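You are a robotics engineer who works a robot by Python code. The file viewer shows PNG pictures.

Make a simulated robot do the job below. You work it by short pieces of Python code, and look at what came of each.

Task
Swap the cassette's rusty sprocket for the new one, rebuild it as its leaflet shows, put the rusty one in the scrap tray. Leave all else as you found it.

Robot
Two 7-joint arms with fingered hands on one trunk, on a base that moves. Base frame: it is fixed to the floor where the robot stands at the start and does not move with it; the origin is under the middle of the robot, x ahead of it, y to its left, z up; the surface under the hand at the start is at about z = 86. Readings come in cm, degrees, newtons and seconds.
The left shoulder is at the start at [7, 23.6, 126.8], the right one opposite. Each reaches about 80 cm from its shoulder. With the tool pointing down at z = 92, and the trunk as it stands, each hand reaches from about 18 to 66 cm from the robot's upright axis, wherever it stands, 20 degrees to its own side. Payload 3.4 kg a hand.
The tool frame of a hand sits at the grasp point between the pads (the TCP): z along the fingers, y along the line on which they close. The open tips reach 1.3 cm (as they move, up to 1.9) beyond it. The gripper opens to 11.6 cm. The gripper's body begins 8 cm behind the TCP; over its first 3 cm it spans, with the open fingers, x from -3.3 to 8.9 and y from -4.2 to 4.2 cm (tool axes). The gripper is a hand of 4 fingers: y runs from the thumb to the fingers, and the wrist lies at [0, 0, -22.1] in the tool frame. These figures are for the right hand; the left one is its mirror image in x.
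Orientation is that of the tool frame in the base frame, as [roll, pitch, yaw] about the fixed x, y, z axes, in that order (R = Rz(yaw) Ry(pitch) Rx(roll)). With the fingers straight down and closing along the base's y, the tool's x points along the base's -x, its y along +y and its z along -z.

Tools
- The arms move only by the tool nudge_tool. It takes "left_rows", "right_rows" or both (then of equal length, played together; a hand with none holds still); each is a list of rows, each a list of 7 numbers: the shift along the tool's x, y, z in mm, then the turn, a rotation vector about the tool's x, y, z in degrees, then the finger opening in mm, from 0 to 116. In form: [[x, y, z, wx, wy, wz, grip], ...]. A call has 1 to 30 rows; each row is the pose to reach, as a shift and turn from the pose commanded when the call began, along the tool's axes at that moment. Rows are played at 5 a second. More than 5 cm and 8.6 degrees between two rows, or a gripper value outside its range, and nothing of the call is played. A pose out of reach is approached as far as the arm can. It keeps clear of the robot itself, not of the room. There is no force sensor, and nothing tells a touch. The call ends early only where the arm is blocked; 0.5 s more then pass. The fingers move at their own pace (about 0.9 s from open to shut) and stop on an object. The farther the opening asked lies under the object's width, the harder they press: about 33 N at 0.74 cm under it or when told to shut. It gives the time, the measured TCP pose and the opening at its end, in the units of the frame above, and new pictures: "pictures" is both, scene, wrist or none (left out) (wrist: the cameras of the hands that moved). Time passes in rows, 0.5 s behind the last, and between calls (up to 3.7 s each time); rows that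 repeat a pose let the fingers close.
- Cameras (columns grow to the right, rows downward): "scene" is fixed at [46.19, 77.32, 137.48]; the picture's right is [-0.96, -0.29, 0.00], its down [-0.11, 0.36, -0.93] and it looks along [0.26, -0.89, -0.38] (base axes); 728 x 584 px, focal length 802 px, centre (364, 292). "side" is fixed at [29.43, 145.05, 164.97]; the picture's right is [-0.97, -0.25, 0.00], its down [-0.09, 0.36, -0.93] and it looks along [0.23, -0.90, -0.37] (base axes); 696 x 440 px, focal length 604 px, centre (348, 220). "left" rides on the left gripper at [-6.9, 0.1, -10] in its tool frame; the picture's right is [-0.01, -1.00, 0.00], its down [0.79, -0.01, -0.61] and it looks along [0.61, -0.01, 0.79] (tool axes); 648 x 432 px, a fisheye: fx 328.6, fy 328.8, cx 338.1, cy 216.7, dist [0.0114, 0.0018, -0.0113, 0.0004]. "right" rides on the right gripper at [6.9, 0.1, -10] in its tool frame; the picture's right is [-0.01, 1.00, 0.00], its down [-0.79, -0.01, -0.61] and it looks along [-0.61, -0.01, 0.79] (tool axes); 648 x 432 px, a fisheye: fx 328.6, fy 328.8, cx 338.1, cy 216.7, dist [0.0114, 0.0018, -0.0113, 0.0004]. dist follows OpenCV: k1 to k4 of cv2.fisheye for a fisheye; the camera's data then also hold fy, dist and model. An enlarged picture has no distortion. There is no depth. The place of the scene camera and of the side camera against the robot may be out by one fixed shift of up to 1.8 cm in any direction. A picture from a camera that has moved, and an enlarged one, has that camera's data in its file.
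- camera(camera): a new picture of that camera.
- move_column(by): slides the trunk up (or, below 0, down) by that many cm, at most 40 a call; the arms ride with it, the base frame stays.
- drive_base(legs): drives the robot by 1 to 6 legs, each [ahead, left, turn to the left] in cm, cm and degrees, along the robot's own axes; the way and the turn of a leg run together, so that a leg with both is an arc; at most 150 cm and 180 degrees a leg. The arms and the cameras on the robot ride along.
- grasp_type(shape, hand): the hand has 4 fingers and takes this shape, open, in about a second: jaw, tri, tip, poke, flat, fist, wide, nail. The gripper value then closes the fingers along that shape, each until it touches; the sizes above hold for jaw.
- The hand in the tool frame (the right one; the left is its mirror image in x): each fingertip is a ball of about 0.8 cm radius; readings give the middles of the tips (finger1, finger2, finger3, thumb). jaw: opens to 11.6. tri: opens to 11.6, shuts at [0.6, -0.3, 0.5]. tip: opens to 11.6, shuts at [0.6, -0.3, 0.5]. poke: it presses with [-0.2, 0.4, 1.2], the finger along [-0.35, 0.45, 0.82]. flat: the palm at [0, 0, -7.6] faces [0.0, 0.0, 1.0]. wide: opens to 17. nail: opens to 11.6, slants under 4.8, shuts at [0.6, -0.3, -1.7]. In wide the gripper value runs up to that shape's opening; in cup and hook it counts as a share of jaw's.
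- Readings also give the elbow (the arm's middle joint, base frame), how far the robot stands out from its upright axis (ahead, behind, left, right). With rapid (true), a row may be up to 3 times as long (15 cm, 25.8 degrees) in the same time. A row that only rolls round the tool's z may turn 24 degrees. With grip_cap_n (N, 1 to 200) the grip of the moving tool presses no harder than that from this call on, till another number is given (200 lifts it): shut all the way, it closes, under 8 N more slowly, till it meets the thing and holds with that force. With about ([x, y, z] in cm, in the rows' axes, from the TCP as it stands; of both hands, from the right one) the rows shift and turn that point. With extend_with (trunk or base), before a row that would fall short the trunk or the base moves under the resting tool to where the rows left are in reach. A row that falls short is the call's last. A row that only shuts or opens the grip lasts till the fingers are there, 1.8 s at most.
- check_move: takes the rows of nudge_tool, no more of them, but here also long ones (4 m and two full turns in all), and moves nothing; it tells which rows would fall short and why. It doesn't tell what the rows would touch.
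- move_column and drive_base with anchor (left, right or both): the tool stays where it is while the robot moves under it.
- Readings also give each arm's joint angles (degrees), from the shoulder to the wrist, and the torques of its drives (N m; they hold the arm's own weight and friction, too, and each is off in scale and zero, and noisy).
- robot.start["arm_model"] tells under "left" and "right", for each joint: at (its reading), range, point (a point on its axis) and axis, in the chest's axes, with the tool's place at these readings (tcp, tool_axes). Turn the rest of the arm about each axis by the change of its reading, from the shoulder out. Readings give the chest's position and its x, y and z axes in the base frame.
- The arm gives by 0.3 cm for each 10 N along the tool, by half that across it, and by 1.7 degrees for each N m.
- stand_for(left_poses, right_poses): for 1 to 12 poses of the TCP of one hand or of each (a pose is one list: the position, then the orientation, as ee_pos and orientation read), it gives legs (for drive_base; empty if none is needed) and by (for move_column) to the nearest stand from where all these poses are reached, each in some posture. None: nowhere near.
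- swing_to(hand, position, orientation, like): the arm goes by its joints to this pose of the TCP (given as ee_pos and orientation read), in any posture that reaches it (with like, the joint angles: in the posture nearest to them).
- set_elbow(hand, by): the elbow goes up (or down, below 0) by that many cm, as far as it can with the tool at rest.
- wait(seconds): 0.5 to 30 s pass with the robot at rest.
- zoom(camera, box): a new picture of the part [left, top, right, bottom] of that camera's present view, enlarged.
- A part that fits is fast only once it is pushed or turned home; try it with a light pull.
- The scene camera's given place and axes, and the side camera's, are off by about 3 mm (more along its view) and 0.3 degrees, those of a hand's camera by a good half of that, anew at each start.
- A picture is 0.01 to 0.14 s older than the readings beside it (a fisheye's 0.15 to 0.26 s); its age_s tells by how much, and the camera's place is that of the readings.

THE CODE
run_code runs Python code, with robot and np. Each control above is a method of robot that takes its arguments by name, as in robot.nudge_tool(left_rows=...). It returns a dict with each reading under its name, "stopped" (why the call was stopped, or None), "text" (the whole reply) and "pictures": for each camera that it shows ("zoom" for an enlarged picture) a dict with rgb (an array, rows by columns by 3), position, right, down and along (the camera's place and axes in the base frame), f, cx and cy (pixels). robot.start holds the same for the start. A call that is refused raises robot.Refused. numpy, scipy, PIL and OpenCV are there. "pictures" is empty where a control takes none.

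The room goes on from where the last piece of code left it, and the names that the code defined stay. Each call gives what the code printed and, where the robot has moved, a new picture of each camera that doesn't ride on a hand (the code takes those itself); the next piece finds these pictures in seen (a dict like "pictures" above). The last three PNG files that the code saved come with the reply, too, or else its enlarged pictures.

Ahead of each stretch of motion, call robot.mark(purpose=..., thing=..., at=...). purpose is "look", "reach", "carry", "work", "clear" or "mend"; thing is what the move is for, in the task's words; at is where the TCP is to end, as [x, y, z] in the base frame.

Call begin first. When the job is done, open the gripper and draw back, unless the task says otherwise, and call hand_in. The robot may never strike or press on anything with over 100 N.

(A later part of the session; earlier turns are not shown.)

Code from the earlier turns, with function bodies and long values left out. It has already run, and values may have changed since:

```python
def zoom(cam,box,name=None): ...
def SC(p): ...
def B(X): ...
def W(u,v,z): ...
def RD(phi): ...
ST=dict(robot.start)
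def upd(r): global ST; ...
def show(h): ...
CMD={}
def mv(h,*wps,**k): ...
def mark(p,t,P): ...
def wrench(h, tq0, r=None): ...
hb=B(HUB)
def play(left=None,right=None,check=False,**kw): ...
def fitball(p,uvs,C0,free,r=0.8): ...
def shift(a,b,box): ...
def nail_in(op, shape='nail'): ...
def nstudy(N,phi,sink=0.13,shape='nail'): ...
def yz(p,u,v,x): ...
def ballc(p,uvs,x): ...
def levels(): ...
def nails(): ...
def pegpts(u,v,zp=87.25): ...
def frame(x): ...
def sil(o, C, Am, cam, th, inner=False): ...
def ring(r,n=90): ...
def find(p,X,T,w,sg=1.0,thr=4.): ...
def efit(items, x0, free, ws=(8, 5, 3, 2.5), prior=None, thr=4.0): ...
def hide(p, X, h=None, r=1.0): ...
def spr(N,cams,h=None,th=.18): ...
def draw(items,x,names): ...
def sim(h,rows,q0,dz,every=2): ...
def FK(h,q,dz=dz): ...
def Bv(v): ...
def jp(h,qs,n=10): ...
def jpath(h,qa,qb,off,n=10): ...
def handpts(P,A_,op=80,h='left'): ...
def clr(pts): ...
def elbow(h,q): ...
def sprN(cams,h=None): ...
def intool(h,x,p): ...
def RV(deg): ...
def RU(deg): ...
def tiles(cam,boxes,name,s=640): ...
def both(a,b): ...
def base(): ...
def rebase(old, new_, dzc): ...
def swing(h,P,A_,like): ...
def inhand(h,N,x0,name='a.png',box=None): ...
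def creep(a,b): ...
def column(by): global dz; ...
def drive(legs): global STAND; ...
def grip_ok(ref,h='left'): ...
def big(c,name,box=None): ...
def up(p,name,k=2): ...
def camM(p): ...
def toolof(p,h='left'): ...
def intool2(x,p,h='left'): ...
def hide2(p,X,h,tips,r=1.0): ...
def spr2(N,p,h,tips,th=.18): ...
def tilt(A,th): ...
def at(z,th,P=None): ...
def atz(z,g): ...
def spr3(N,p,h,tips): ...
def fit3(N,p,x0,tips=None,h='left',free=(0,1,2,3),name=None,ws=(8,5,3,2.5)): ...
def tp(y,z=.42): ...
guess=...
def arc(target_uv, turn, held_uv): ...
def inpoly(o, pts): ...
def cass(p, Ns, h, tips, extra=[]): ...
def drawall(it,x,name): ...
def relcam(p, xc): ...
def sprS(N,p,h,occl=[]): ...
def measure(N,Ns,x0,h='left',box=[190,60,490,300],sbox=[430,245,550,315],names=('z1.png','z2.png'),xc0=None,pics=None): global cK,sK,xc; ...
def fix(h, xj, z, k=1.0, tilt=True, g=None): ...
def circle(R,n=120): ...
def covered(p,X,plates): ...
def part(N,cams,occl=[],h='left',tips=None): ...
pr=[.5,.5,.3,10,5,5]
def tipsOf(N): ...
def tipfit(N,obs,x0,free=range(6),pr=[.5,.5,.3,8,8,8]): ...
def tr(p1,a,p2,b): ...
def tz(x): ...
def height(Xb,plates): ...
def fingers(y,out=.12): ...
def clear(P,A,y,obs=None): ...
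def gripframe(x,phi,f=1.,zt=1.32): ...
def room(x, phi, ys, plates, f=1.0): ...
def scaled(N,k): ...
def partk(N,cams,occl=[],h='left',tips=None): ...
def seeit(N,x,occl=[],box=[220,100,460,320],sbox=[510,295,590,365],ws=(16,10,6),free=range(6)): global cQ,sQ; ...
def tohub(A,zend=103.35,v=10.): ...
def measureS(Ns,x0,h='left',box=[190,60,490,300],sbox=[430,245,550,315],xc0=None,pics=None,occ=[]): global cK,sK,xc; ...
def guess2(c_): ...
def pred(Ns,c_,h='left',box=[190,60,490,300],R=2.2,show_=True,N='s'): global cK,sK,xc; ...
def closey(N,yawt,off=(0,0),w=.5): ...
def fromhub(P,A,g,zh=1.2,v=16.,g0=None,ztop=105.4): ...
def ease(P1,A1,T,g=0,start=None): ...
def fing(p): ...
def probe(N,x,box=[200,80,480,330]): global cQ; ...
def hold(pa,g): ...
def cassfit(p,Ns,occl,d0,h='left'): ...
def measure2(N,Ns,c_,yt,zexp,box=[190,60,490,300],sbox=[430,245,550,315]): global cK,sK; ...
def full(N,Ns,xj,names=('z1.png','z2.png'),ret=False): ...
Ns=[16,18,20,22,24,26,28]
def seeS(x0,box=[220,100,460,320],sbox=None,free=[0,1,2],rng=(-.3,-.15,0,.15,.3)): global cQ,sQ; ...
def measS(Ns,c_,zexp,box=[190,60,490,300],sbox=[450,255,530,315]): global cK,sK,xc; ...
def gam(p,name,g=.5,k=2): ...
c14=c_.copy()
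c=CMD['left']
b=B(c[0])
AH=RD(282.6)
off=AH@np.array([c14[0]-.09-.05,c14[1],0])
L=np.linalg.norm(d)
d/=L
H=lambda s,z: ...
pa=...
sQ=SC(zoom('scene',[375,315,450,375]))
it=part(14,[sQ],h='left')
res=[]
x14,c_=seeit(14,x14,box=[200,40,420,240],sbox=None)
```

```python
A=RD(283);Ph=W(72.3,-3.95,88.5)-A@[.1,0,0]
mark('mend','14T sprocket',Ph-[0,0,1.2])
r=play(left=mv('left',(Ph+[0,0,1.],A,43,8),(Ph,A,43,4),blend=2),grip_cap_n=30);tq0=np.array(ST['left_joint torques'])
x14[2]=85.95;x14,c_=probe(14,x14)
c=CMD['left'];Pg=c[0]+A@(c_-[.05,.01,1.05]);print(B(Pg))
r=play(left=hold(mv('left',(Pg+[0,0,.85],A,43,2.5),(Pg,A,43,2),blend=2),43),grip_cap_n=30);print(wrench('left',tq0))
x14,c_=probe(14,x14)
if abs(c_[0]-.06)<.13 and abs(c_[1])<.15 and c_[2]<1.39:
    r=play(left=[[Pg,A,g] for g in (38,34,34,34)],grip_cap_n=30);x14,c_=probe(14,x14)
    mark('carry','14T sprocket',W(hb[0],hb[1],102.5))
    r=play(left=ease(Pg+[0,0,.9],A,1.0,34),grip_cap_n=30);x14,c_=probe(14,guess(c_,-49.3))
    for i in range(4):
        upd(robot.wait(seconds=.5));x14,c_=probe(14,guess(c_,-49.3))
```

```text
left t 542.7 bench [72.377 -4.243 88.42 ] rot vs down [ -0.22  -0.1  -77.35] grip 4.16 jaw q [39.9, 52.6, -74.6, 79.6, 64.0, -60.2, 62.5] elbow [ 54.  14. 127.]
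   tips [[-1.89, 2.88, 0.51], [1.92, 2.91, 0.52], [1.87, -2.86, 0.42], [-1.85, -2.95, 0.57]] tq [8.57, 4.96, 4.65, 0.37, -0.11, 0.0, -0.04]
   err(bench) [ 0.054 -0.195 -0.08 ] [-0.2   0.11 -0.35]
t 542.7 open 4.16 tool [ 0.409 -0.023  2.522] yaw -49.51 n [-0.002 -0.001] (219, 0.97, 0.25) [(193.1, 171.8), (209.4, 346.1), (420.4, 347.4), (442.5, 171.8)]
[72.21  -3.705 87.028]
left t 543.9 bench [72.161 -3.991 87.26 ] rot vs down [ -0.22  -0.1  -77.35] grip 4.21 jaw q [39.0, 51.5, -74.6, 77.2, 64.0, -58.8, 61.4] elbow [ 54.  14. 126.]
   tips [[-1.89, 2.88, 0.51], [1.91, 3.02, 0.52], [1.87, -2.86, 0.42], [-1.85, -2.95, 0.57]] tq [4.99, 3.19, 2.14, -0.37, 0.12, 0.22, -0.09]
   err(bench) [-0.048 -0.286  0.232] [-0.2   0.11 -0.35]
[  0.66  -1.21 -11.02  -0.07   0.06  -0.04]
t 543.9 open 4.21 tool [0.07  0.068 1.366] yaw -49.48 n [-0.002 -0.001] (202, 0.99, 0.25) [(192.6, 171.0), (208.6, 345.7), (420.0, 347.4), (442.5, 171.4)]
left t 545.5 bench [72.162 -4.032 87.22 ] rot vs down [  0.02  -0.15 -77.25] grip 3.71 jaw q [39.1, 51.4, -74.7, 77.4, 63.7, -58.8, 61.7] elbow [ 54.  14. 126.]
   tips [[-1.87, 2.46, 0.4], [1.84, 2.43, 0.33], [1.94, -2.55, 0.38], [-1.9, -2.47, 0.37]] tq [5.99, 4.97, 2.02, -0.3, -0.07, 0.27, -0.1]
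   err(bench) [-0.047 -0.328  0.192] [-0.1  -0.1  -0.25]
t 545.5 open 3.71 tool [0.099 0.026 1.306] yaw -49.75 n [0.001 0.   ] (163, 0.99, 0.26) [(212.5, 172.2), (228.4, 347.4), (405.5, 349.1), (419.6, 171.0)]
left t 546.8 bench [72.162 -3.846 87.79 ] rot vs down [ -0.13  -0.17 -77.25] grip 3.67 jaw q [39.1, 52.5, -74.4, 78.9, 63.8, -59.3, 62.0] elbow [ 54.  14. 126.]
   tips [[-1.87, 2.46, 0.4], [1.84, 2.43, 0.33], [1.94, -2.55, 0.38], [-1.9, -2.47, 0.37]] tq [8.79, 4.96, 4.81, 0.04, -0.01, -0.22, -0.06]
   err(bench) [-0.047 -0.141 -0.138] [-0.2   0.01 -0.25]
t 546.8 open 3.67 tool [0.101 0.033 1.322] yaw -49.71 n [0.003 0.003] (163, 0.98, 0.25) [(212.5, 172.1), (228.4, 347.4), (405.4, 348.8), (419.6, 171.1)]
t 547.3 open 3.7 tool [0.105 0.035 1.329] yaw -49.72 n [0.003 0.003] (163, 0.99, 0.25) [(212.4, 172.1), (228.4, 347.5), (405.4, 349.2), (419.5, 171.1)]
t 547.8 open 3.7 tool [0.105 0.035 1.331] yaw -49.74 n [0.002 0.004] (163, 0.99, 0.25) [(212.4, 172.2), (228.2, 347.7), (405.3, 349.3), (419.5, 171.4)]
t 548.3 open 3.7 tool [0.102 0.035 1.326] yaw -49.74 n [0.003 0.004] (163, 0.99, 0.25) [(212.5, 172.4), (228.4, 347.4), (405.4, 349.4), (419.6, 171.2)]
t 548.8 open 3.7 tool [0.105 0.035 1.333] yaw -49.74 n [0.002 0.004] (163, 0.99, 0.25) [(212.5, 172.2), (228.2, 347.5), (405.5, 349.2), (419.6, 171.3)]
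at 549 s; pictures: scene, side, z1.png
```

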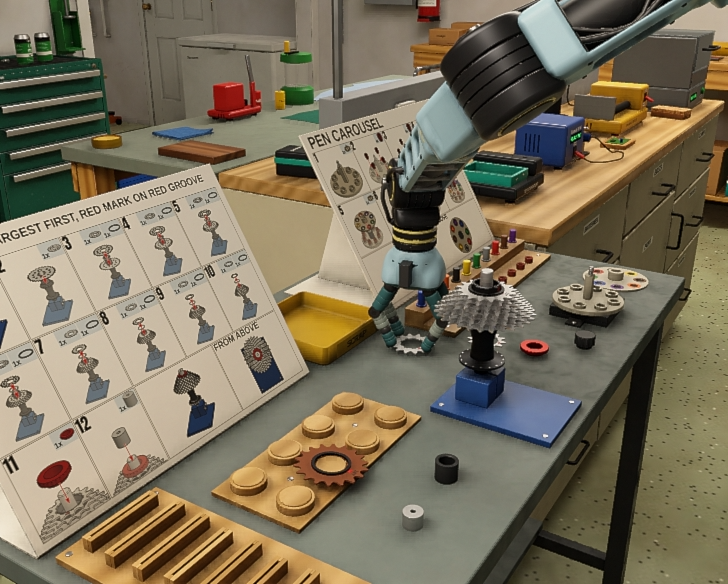

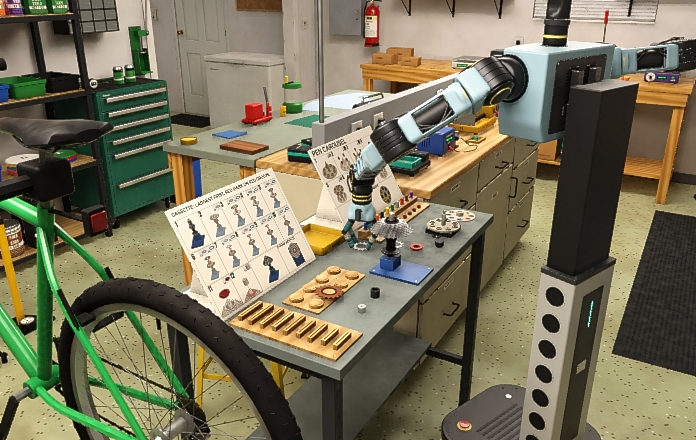

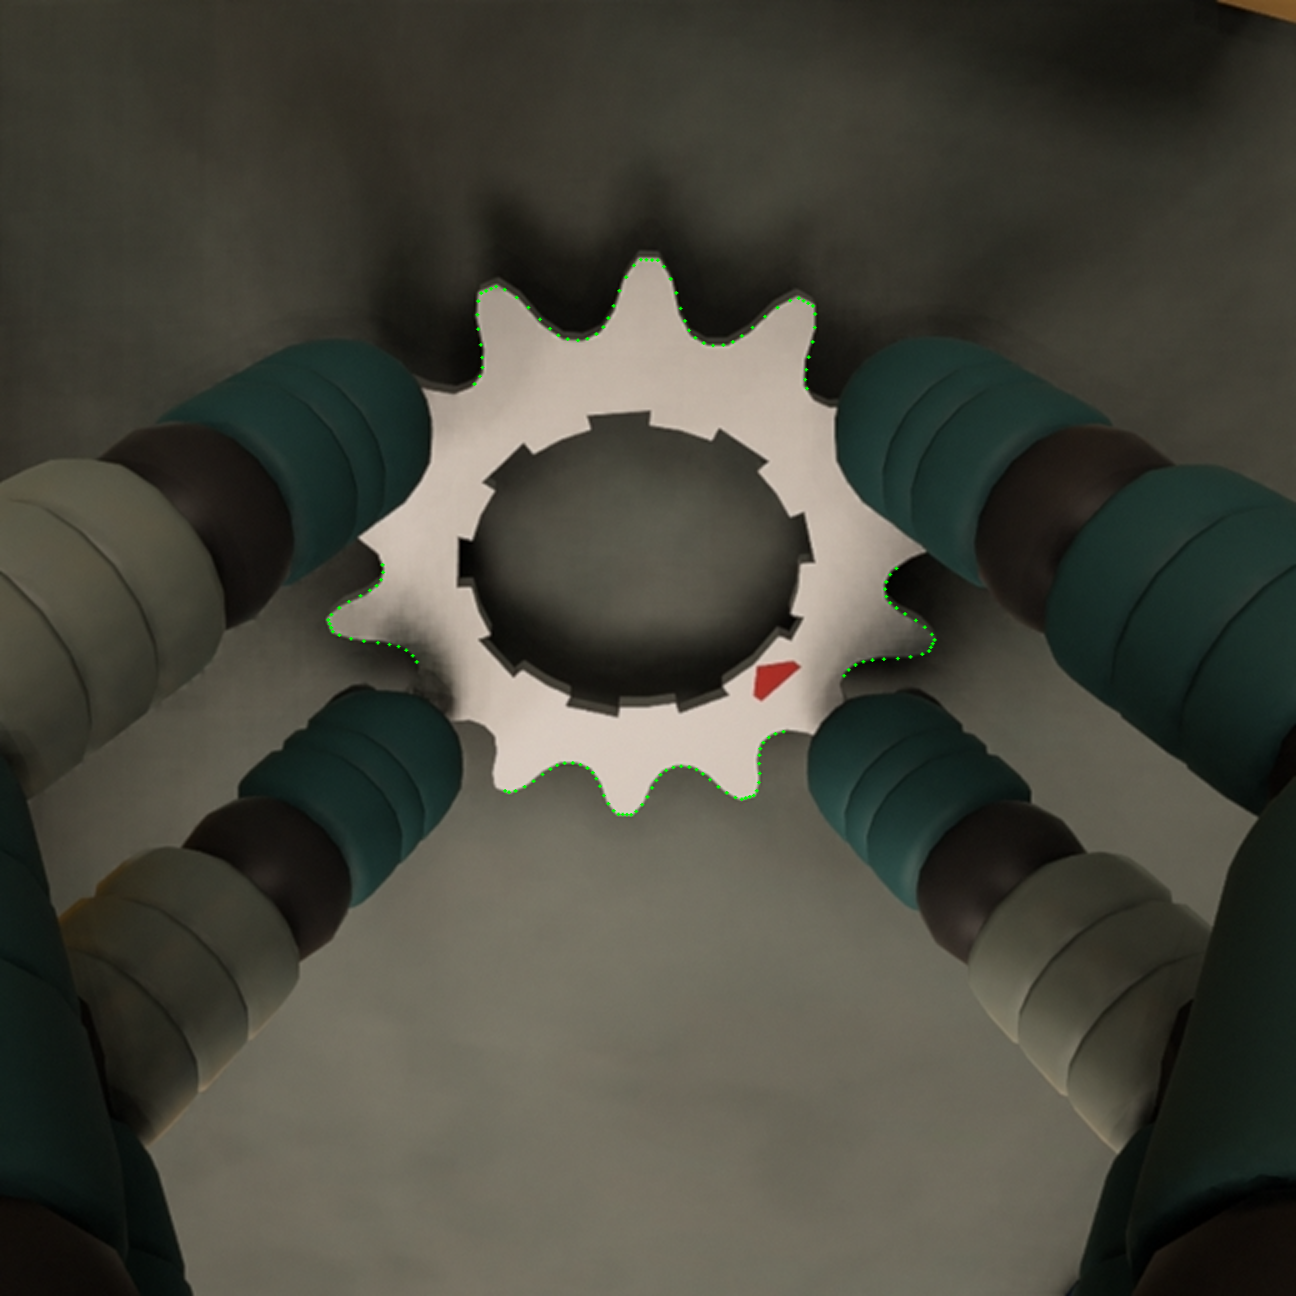

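```python
c14=c_.copy();c=CMD['left'];b=B(c[0]);AH=RD(310.4);off=AH@np.array([c14[0]-.09-.05,c14[1],0])
d=np.array([b[0]-hb[0],b[1]-hb[1]]);L=np.linalg.norm(d);d/=L
H=lambda s,z:W(hb[0]+d[0]*s,hb[1]+d[1]*s,z)-off
pa=hold(mv('left',(H(L-.5,91.0),AH,34),v=3.5,w=24,blend=3),34)
r=play(left=pa,grip_cap_n=30);x14,c_=probe(14,guess(c14,-49.7))
if abs(c_[2]-1.34)<.035 and ST['left_grip_width']>3.62:
    pa=hold(mv('left',(H(14.7,102.8),AH,34),(H(7.5,105.7),AH,34),(H(0,105.7),AH,34),(H(0,105.2),AH,34,2.5),(H(0,103.5),AH,34,3.5),(H(0,103.4),AH,34,.4),v=7.5,blend=3),34)
    print(len(pa),play(left=pa,check=True)[:40],[clear(q[0],q[1],2.5)['cass'] for q in pa])
    r=play(left=pa,grip_cap_n=30);tq0=np.array(ST['left_joint torques'])
    xj=measure2(14,Ns,c_,-49.7,101.98);xf=full(14,Ns,xj)
```

```text
left t 550.8 bench [71.787 -3.504 90.92 ] rot vs down [  0.04   0.09 -49.65] grip 3.72 jaw q [39.1, 57.2, -72.1, 86.9, 63.6, -63.3, 92.0] elbow [ 53.  16. 128.]
   tips [[-1.87, 2.46, 0.4], [1.84, 2.43, 0.33], [1.94, -2.55, 0.38], [-1.9, -2.47, 0.37]] tq [8.15, 5.92, 4.97, 0.22, -0.01, -0.13, -0.02]
   err(bench) [ 0.056 -0.058 -0.08 ] [ 0.09  0.04 -0.05]
t 550.8 open 3.72 tool [0.111 0.034 1.348] yaw -49.78 n [0.003 0.002] (156, 0.95, 0.28) [(213.4, 172.9), (228.5, 347.4), (405.2, 351.8), (419.2, 172.3)]
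25 every row is in reach
left fingertips at [6.72, 6.31, 5.98, 5.8, 5.62, 5.49, 5.45, 5.46, 5.18, 4.39, 3.45, 2.88, 2.81, 3.18, 3.39, 3.4, 3.4, 3.4, 3.33, 3.0, 2.4, 1.73, 1.27, 1.12, 1.1]
left t 556.1 bench [ 57.815   4.815 103.27 ] rot vs down [  0.04   0.09 -49.65] grip 3.72 jaw q [33.0, 101.0, -72.0, 134.5, 67.7, -56.6, 102.3] elbow [ 44.  25. 143.]
   tips [[-1.87, 2.46, 0.4], [1.84, 2.43, 0.33], [1.94, -2.55, 0.38], [-1.9, -2.47, 0.37]] tq [2.14, 8.19, 3.56, -0.23, 0.01, -0.07, -0.08]
   err(bench) [ 0.053 -0.054 -0.13 ] [ 0.09  0.04 -0.05]
held raw [ 57.584   4.824 102.007   0.463   0.      0.   ] (86, 0.93, 0.27) tool [0.092 0.039 1.35 ]
cassette [57.641  4.91  99.92   0.321  0.     0.   ] (927, 0.8, 0.51)
hand only: du dv -0.057 -0.085 z 101.965 yaw 0.14
joint:     du dv -0.075 -0.077 z 101.948 yaw 0.38 (260, 0.96, 0.26)
joint 6:   du dv -0.073 -0.077 z 101.950 yaw 0.40 tilt -0.13 0.04 (267, 0.96, 0.25)
   full du dv -0.061 -0.098 z 101.941 yaw 0.47 tilt -0.12 0.01 cam [ 0.002 -0.009 -0.043  0.541  0.512  0.124] (1209, 0.9, 0.42)
at 556 s; pictures: scene, side, z1.png, z2.png
```

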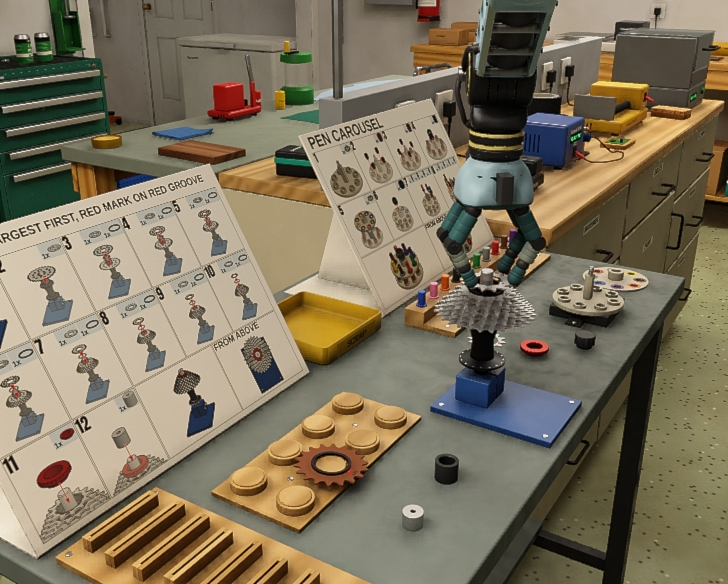

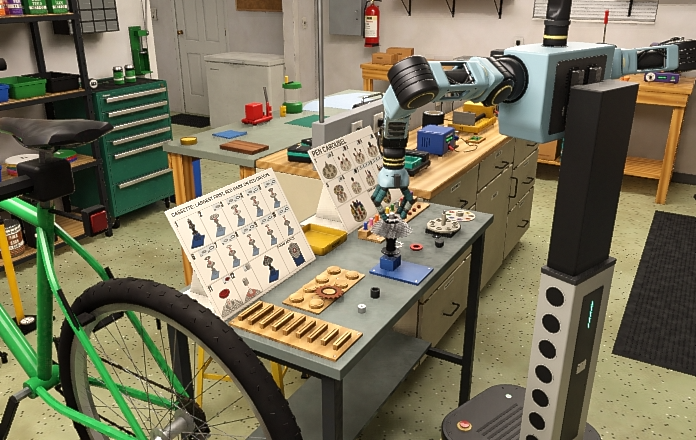

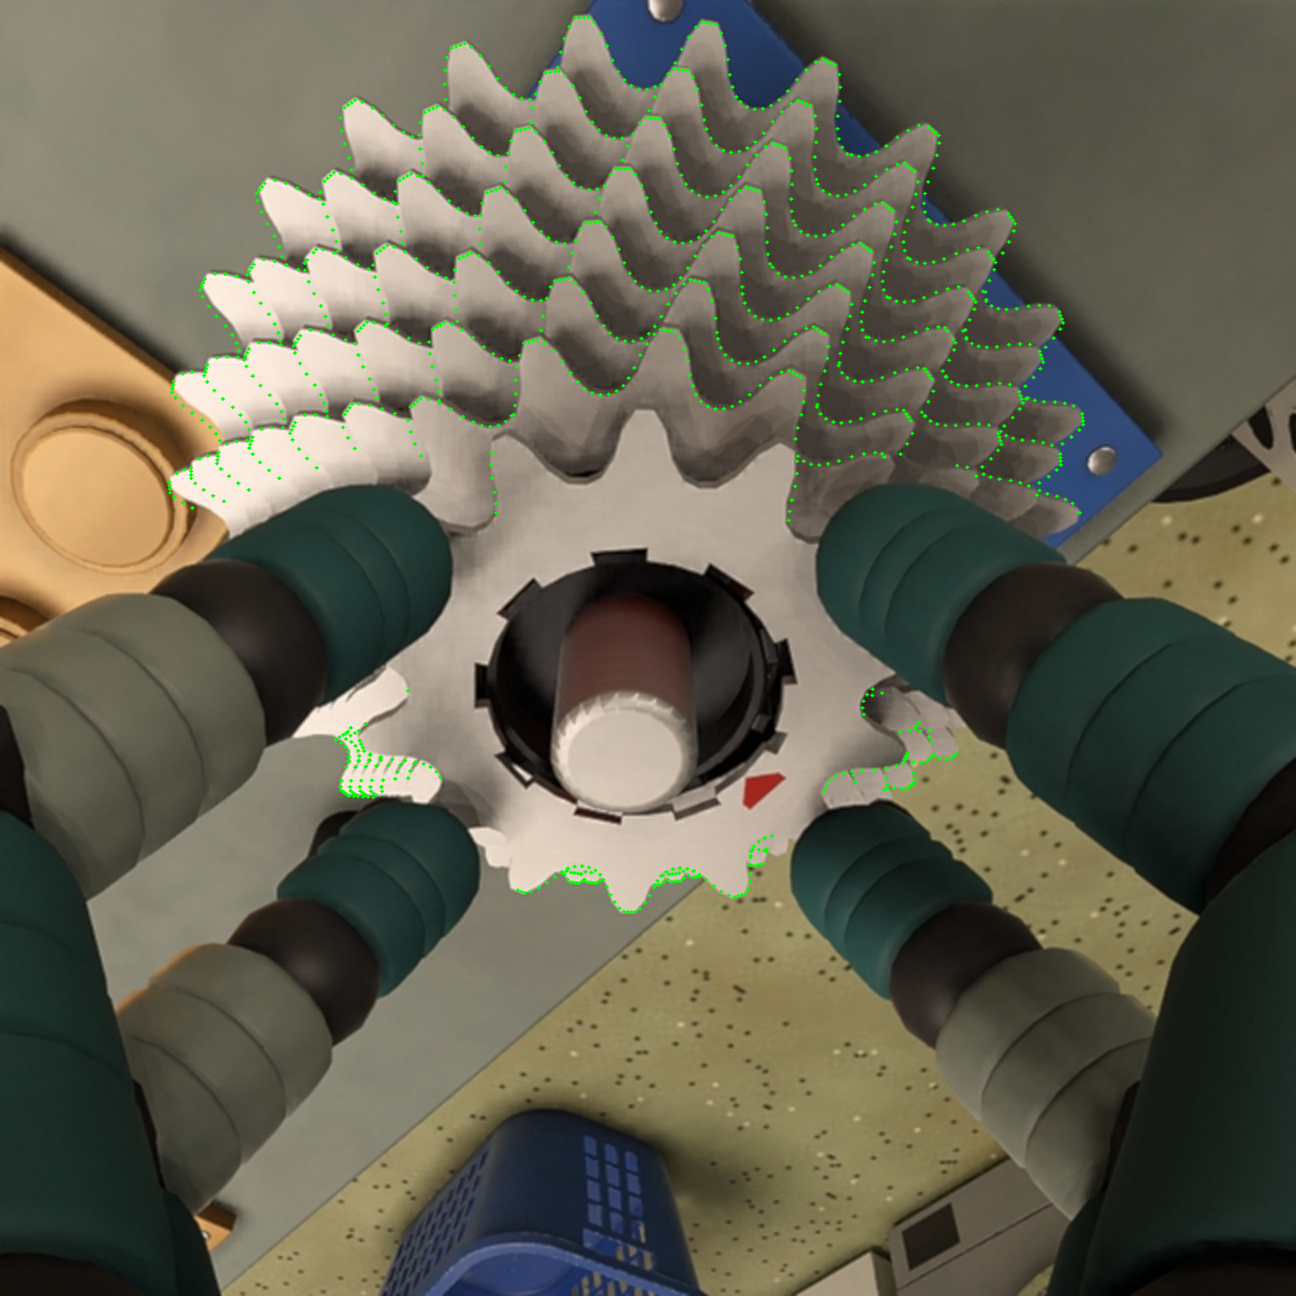

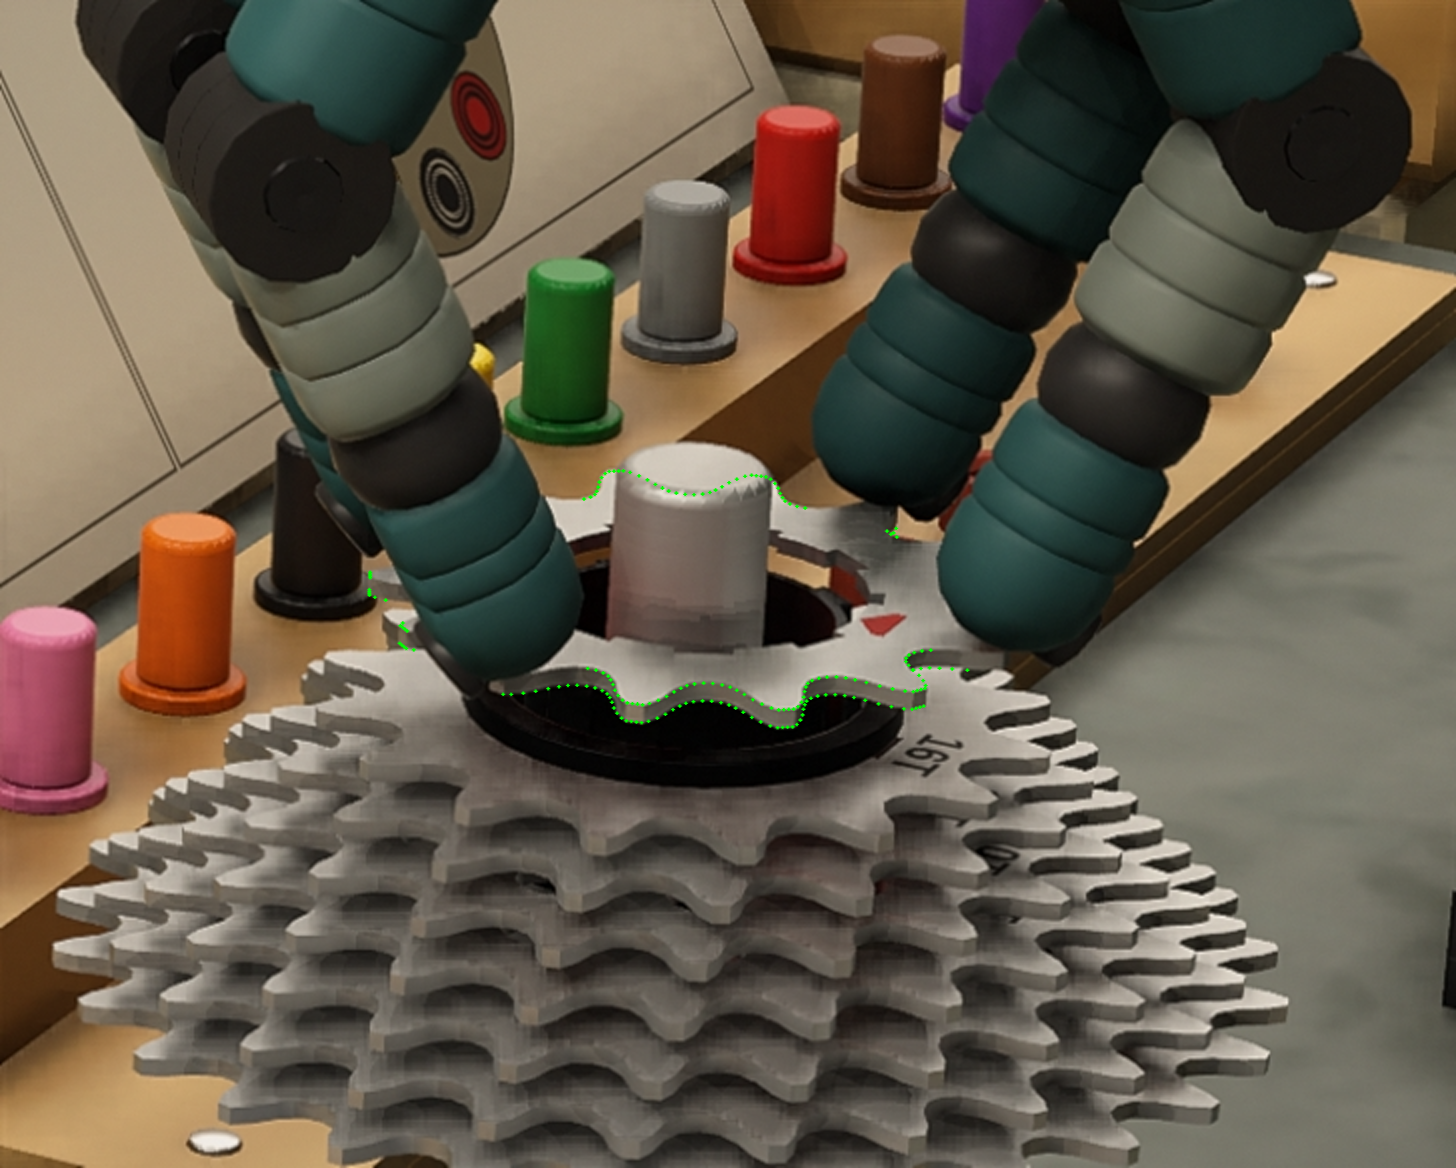

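```python
mark('work','14T sprocket',W(hb[0],hb[1],102.5))
e=fix('left',xf,101.82,tilt=False,g=34.);r=play(left=[e,e],grip_cap_n=30)
xj=measure2(14,Ns,[.092,.039,1.35],-49.8,101.88);xf=full(14,Ns,xj)
```

```text
left t 556.7 bench [ 57.822   5.128 103.25 ] rot vs down [  0.04   0.09 -50.05] grip 3.72 jaw q [32.9, 101.0, -72.0, 134.2, 67.8, -56.4, 101.6] elbow [ 44.  25. 143.]
   tips [[-1.87, 2.46, 0.4], [1.84, 2.43, 0.33], [1.94, -2.55, 0.38], [-1.9, -2.47, 0.37]] tq [2.05, 7.22, 3.84, -0.34, -0.08, -0.04, -0.04]
   err(bench) [-0.002  0.161 -0.029] [0.09 0.04 0.02]
held raw [ 57.849   4.995 101.893  -0.044   0.      0.   ] (89, 0.96, 0.25) tool [0.09  0.038 1.348]
cassette [57.899  4.995 99.836 -0.084  0.     0.   ] (939, 0.81, 0.56)
hand only: du dv -0.049 -0.000 z 101.935 yaw 0.04
joint:     du dv -0.053 0.069 z 101.849 yaw -0.54 (230, 0.89, 0.47)
joint 6:   du dv -0.040 0.075 z 101.855 yaw -0.37 tilt -0.29 0.12 (234, 0.91, 0.27)
   full du dv -0.015 0.034 z 101.836 yaw -0.17 tilt -0.29 0.12 cam [ 0.015  0.004 -0.063  0.424  0.979  0.161] (1219, 0.88, 0.39)
at 557 s; pictures: scene, side, z1.png, z2.png
```

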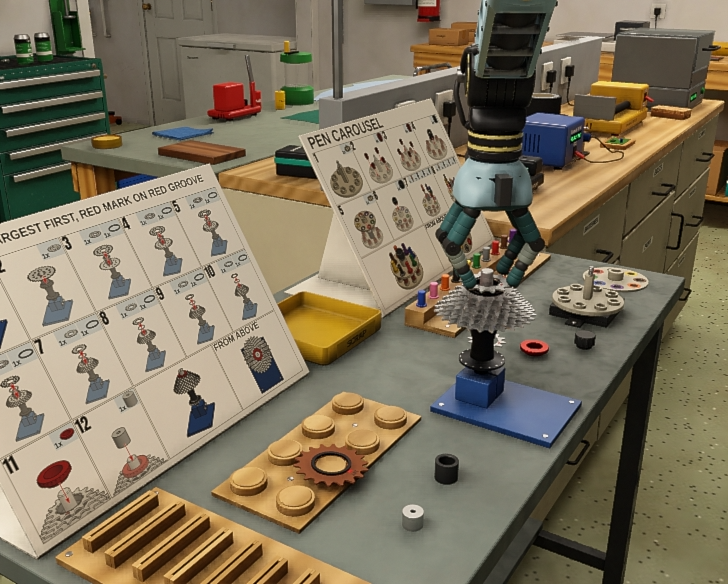

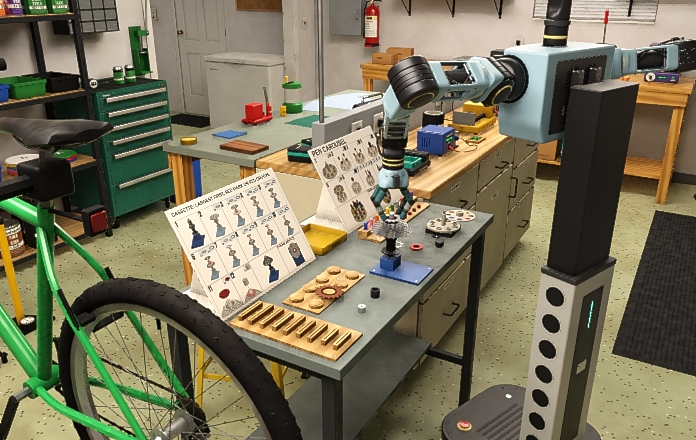

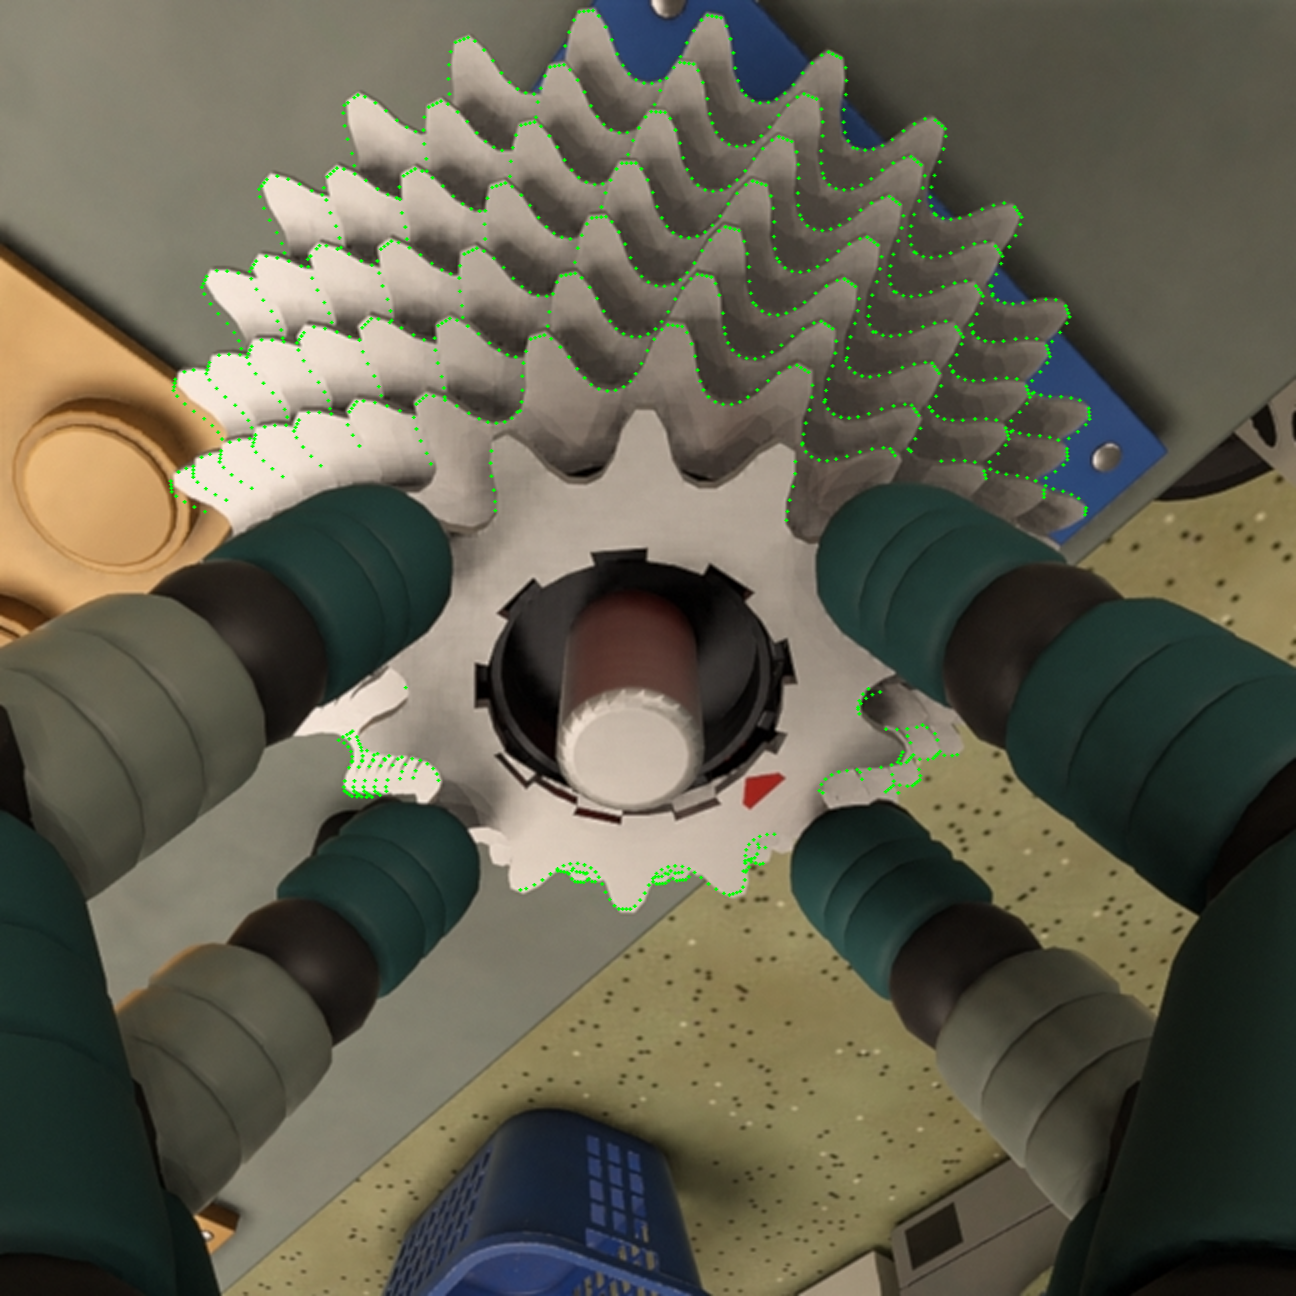

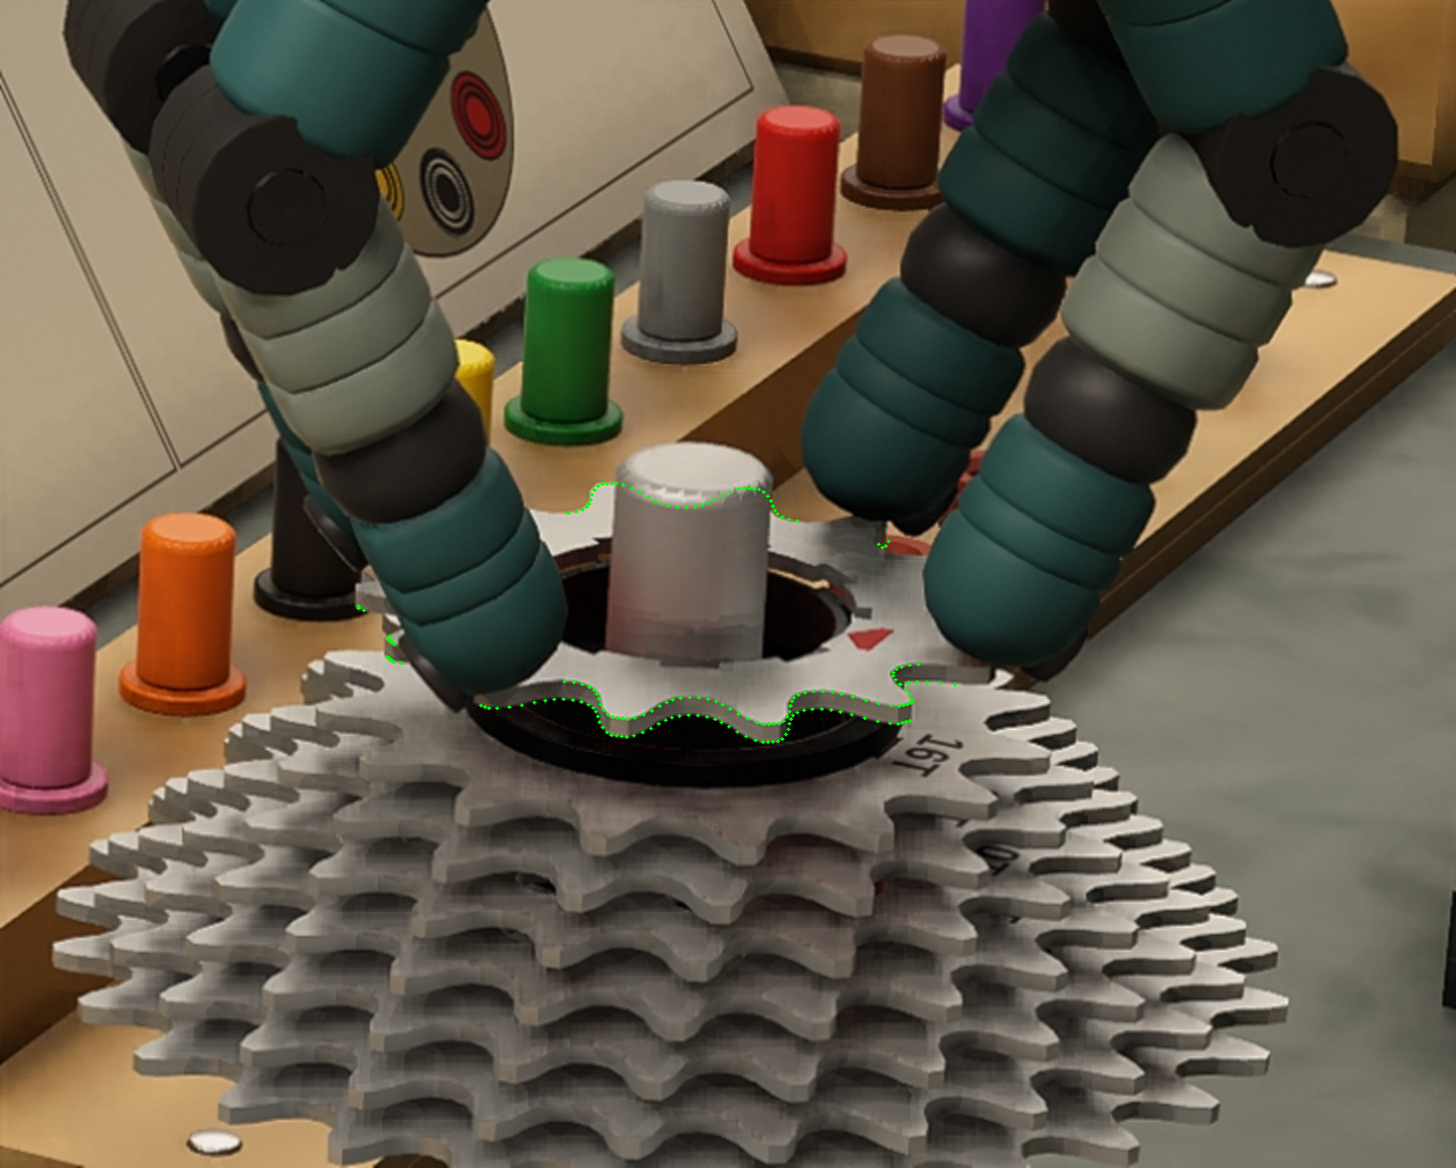

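```python
c=CMD['left'];P=c[0]+W(-.01,-.02,-.48)
r=play(left=hold(mv('left',(P,c[1],34,1.2),blend=1),34),grip_cap_n=30);w=wrench('left',tq0);print(w)
if w[2]>-4.5:
    P=P-[0,0,.42];r=play(left=hold(mv('left',(P,c[1],34,1.2),blend=1),34),grip_cap_n=30);print(wrench('left',tq0))
xj=measure2(14,Ns,[.09,.038,1.348],-49.8,101.16);xf=full(14,Ns,xj)
```

```text
left t 557.6 bench [ 57.883   4.834 102.82 ] rot vs down [ -0.     0.   -50.15] grip 3.72 jaw q [32.5, 100.2, -72.4, 133.5, 67.0, -56.0, 101.8] elbow [ 44.  25. 143.]
   tips [[-1.87, 2.46, 0.4], [1.84, 2.43, 0.33], [1.94, -2.55, 0.38], [-1.9, -2.47, 0.37]] tq [2.35, 8.7, 3.79, 0.23, -0.22, -0.25, -0.05]
   err(bench) [ 0.069 -0.114  0.021] [-0.    0.   -0.08]
[-0.75  0.12  2.22  0.2  -0.14  0.01]
left t 558.3 bench [ 57.809   4.876 102.45 ] rot vs down [ -0.     0.   -50.15] grip 3.72 jaw q [32.2, 99.8, -72.6, 133.2, 66.5, -55.8, 102.0] elbow [ 44.  25. 143.]
   tips [[-1.87, 2.46, 0.4], [1.84, 2.43, 0.33], [1.94, -2.55, 0.38], [-1.9, -2.47, 0.37]] tq [1.17, 6.7, 2.37, -0.3, 0.04, -0.36, -0.1]
   err(bench) [-0.005 -0.072  0.071] [-0.    0.   -0.08]
[-0.21 -1.07 -5.13  0.26  0.15 -0.03]
held raw [ 57.841   5.026 101.194  -0.02    0.      0.   ] (65, 0.92, 0.26) tool [0.106 0.045 1.363]
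cassette [57.832  5.015 99.906  0.28   0.     0.   ] (913, 0.82, 0.52)
hand only: du dv 0.008 0.011 z 101.167 yaw -0.30
joint:     du dv -0.023 0.044 z 101.115 yaw -0.09 (216, 0.95, 0.26)
joint 6:   du dv -0.020 0.040 z 101.122 yaw -0.10 tilt -0.26 -0.07 (223, 0.94, 0.27)
   full du dv -0.002 0.012 z 101.103 yaw 0.04 tilt -0.16 -0.01 cam [-0.003  0.    -0.082  0.514  0.795  0.197] (1199, 0.88, 0.45)
at 558 s; pictures: scene, side, z1.png, z2.png
```

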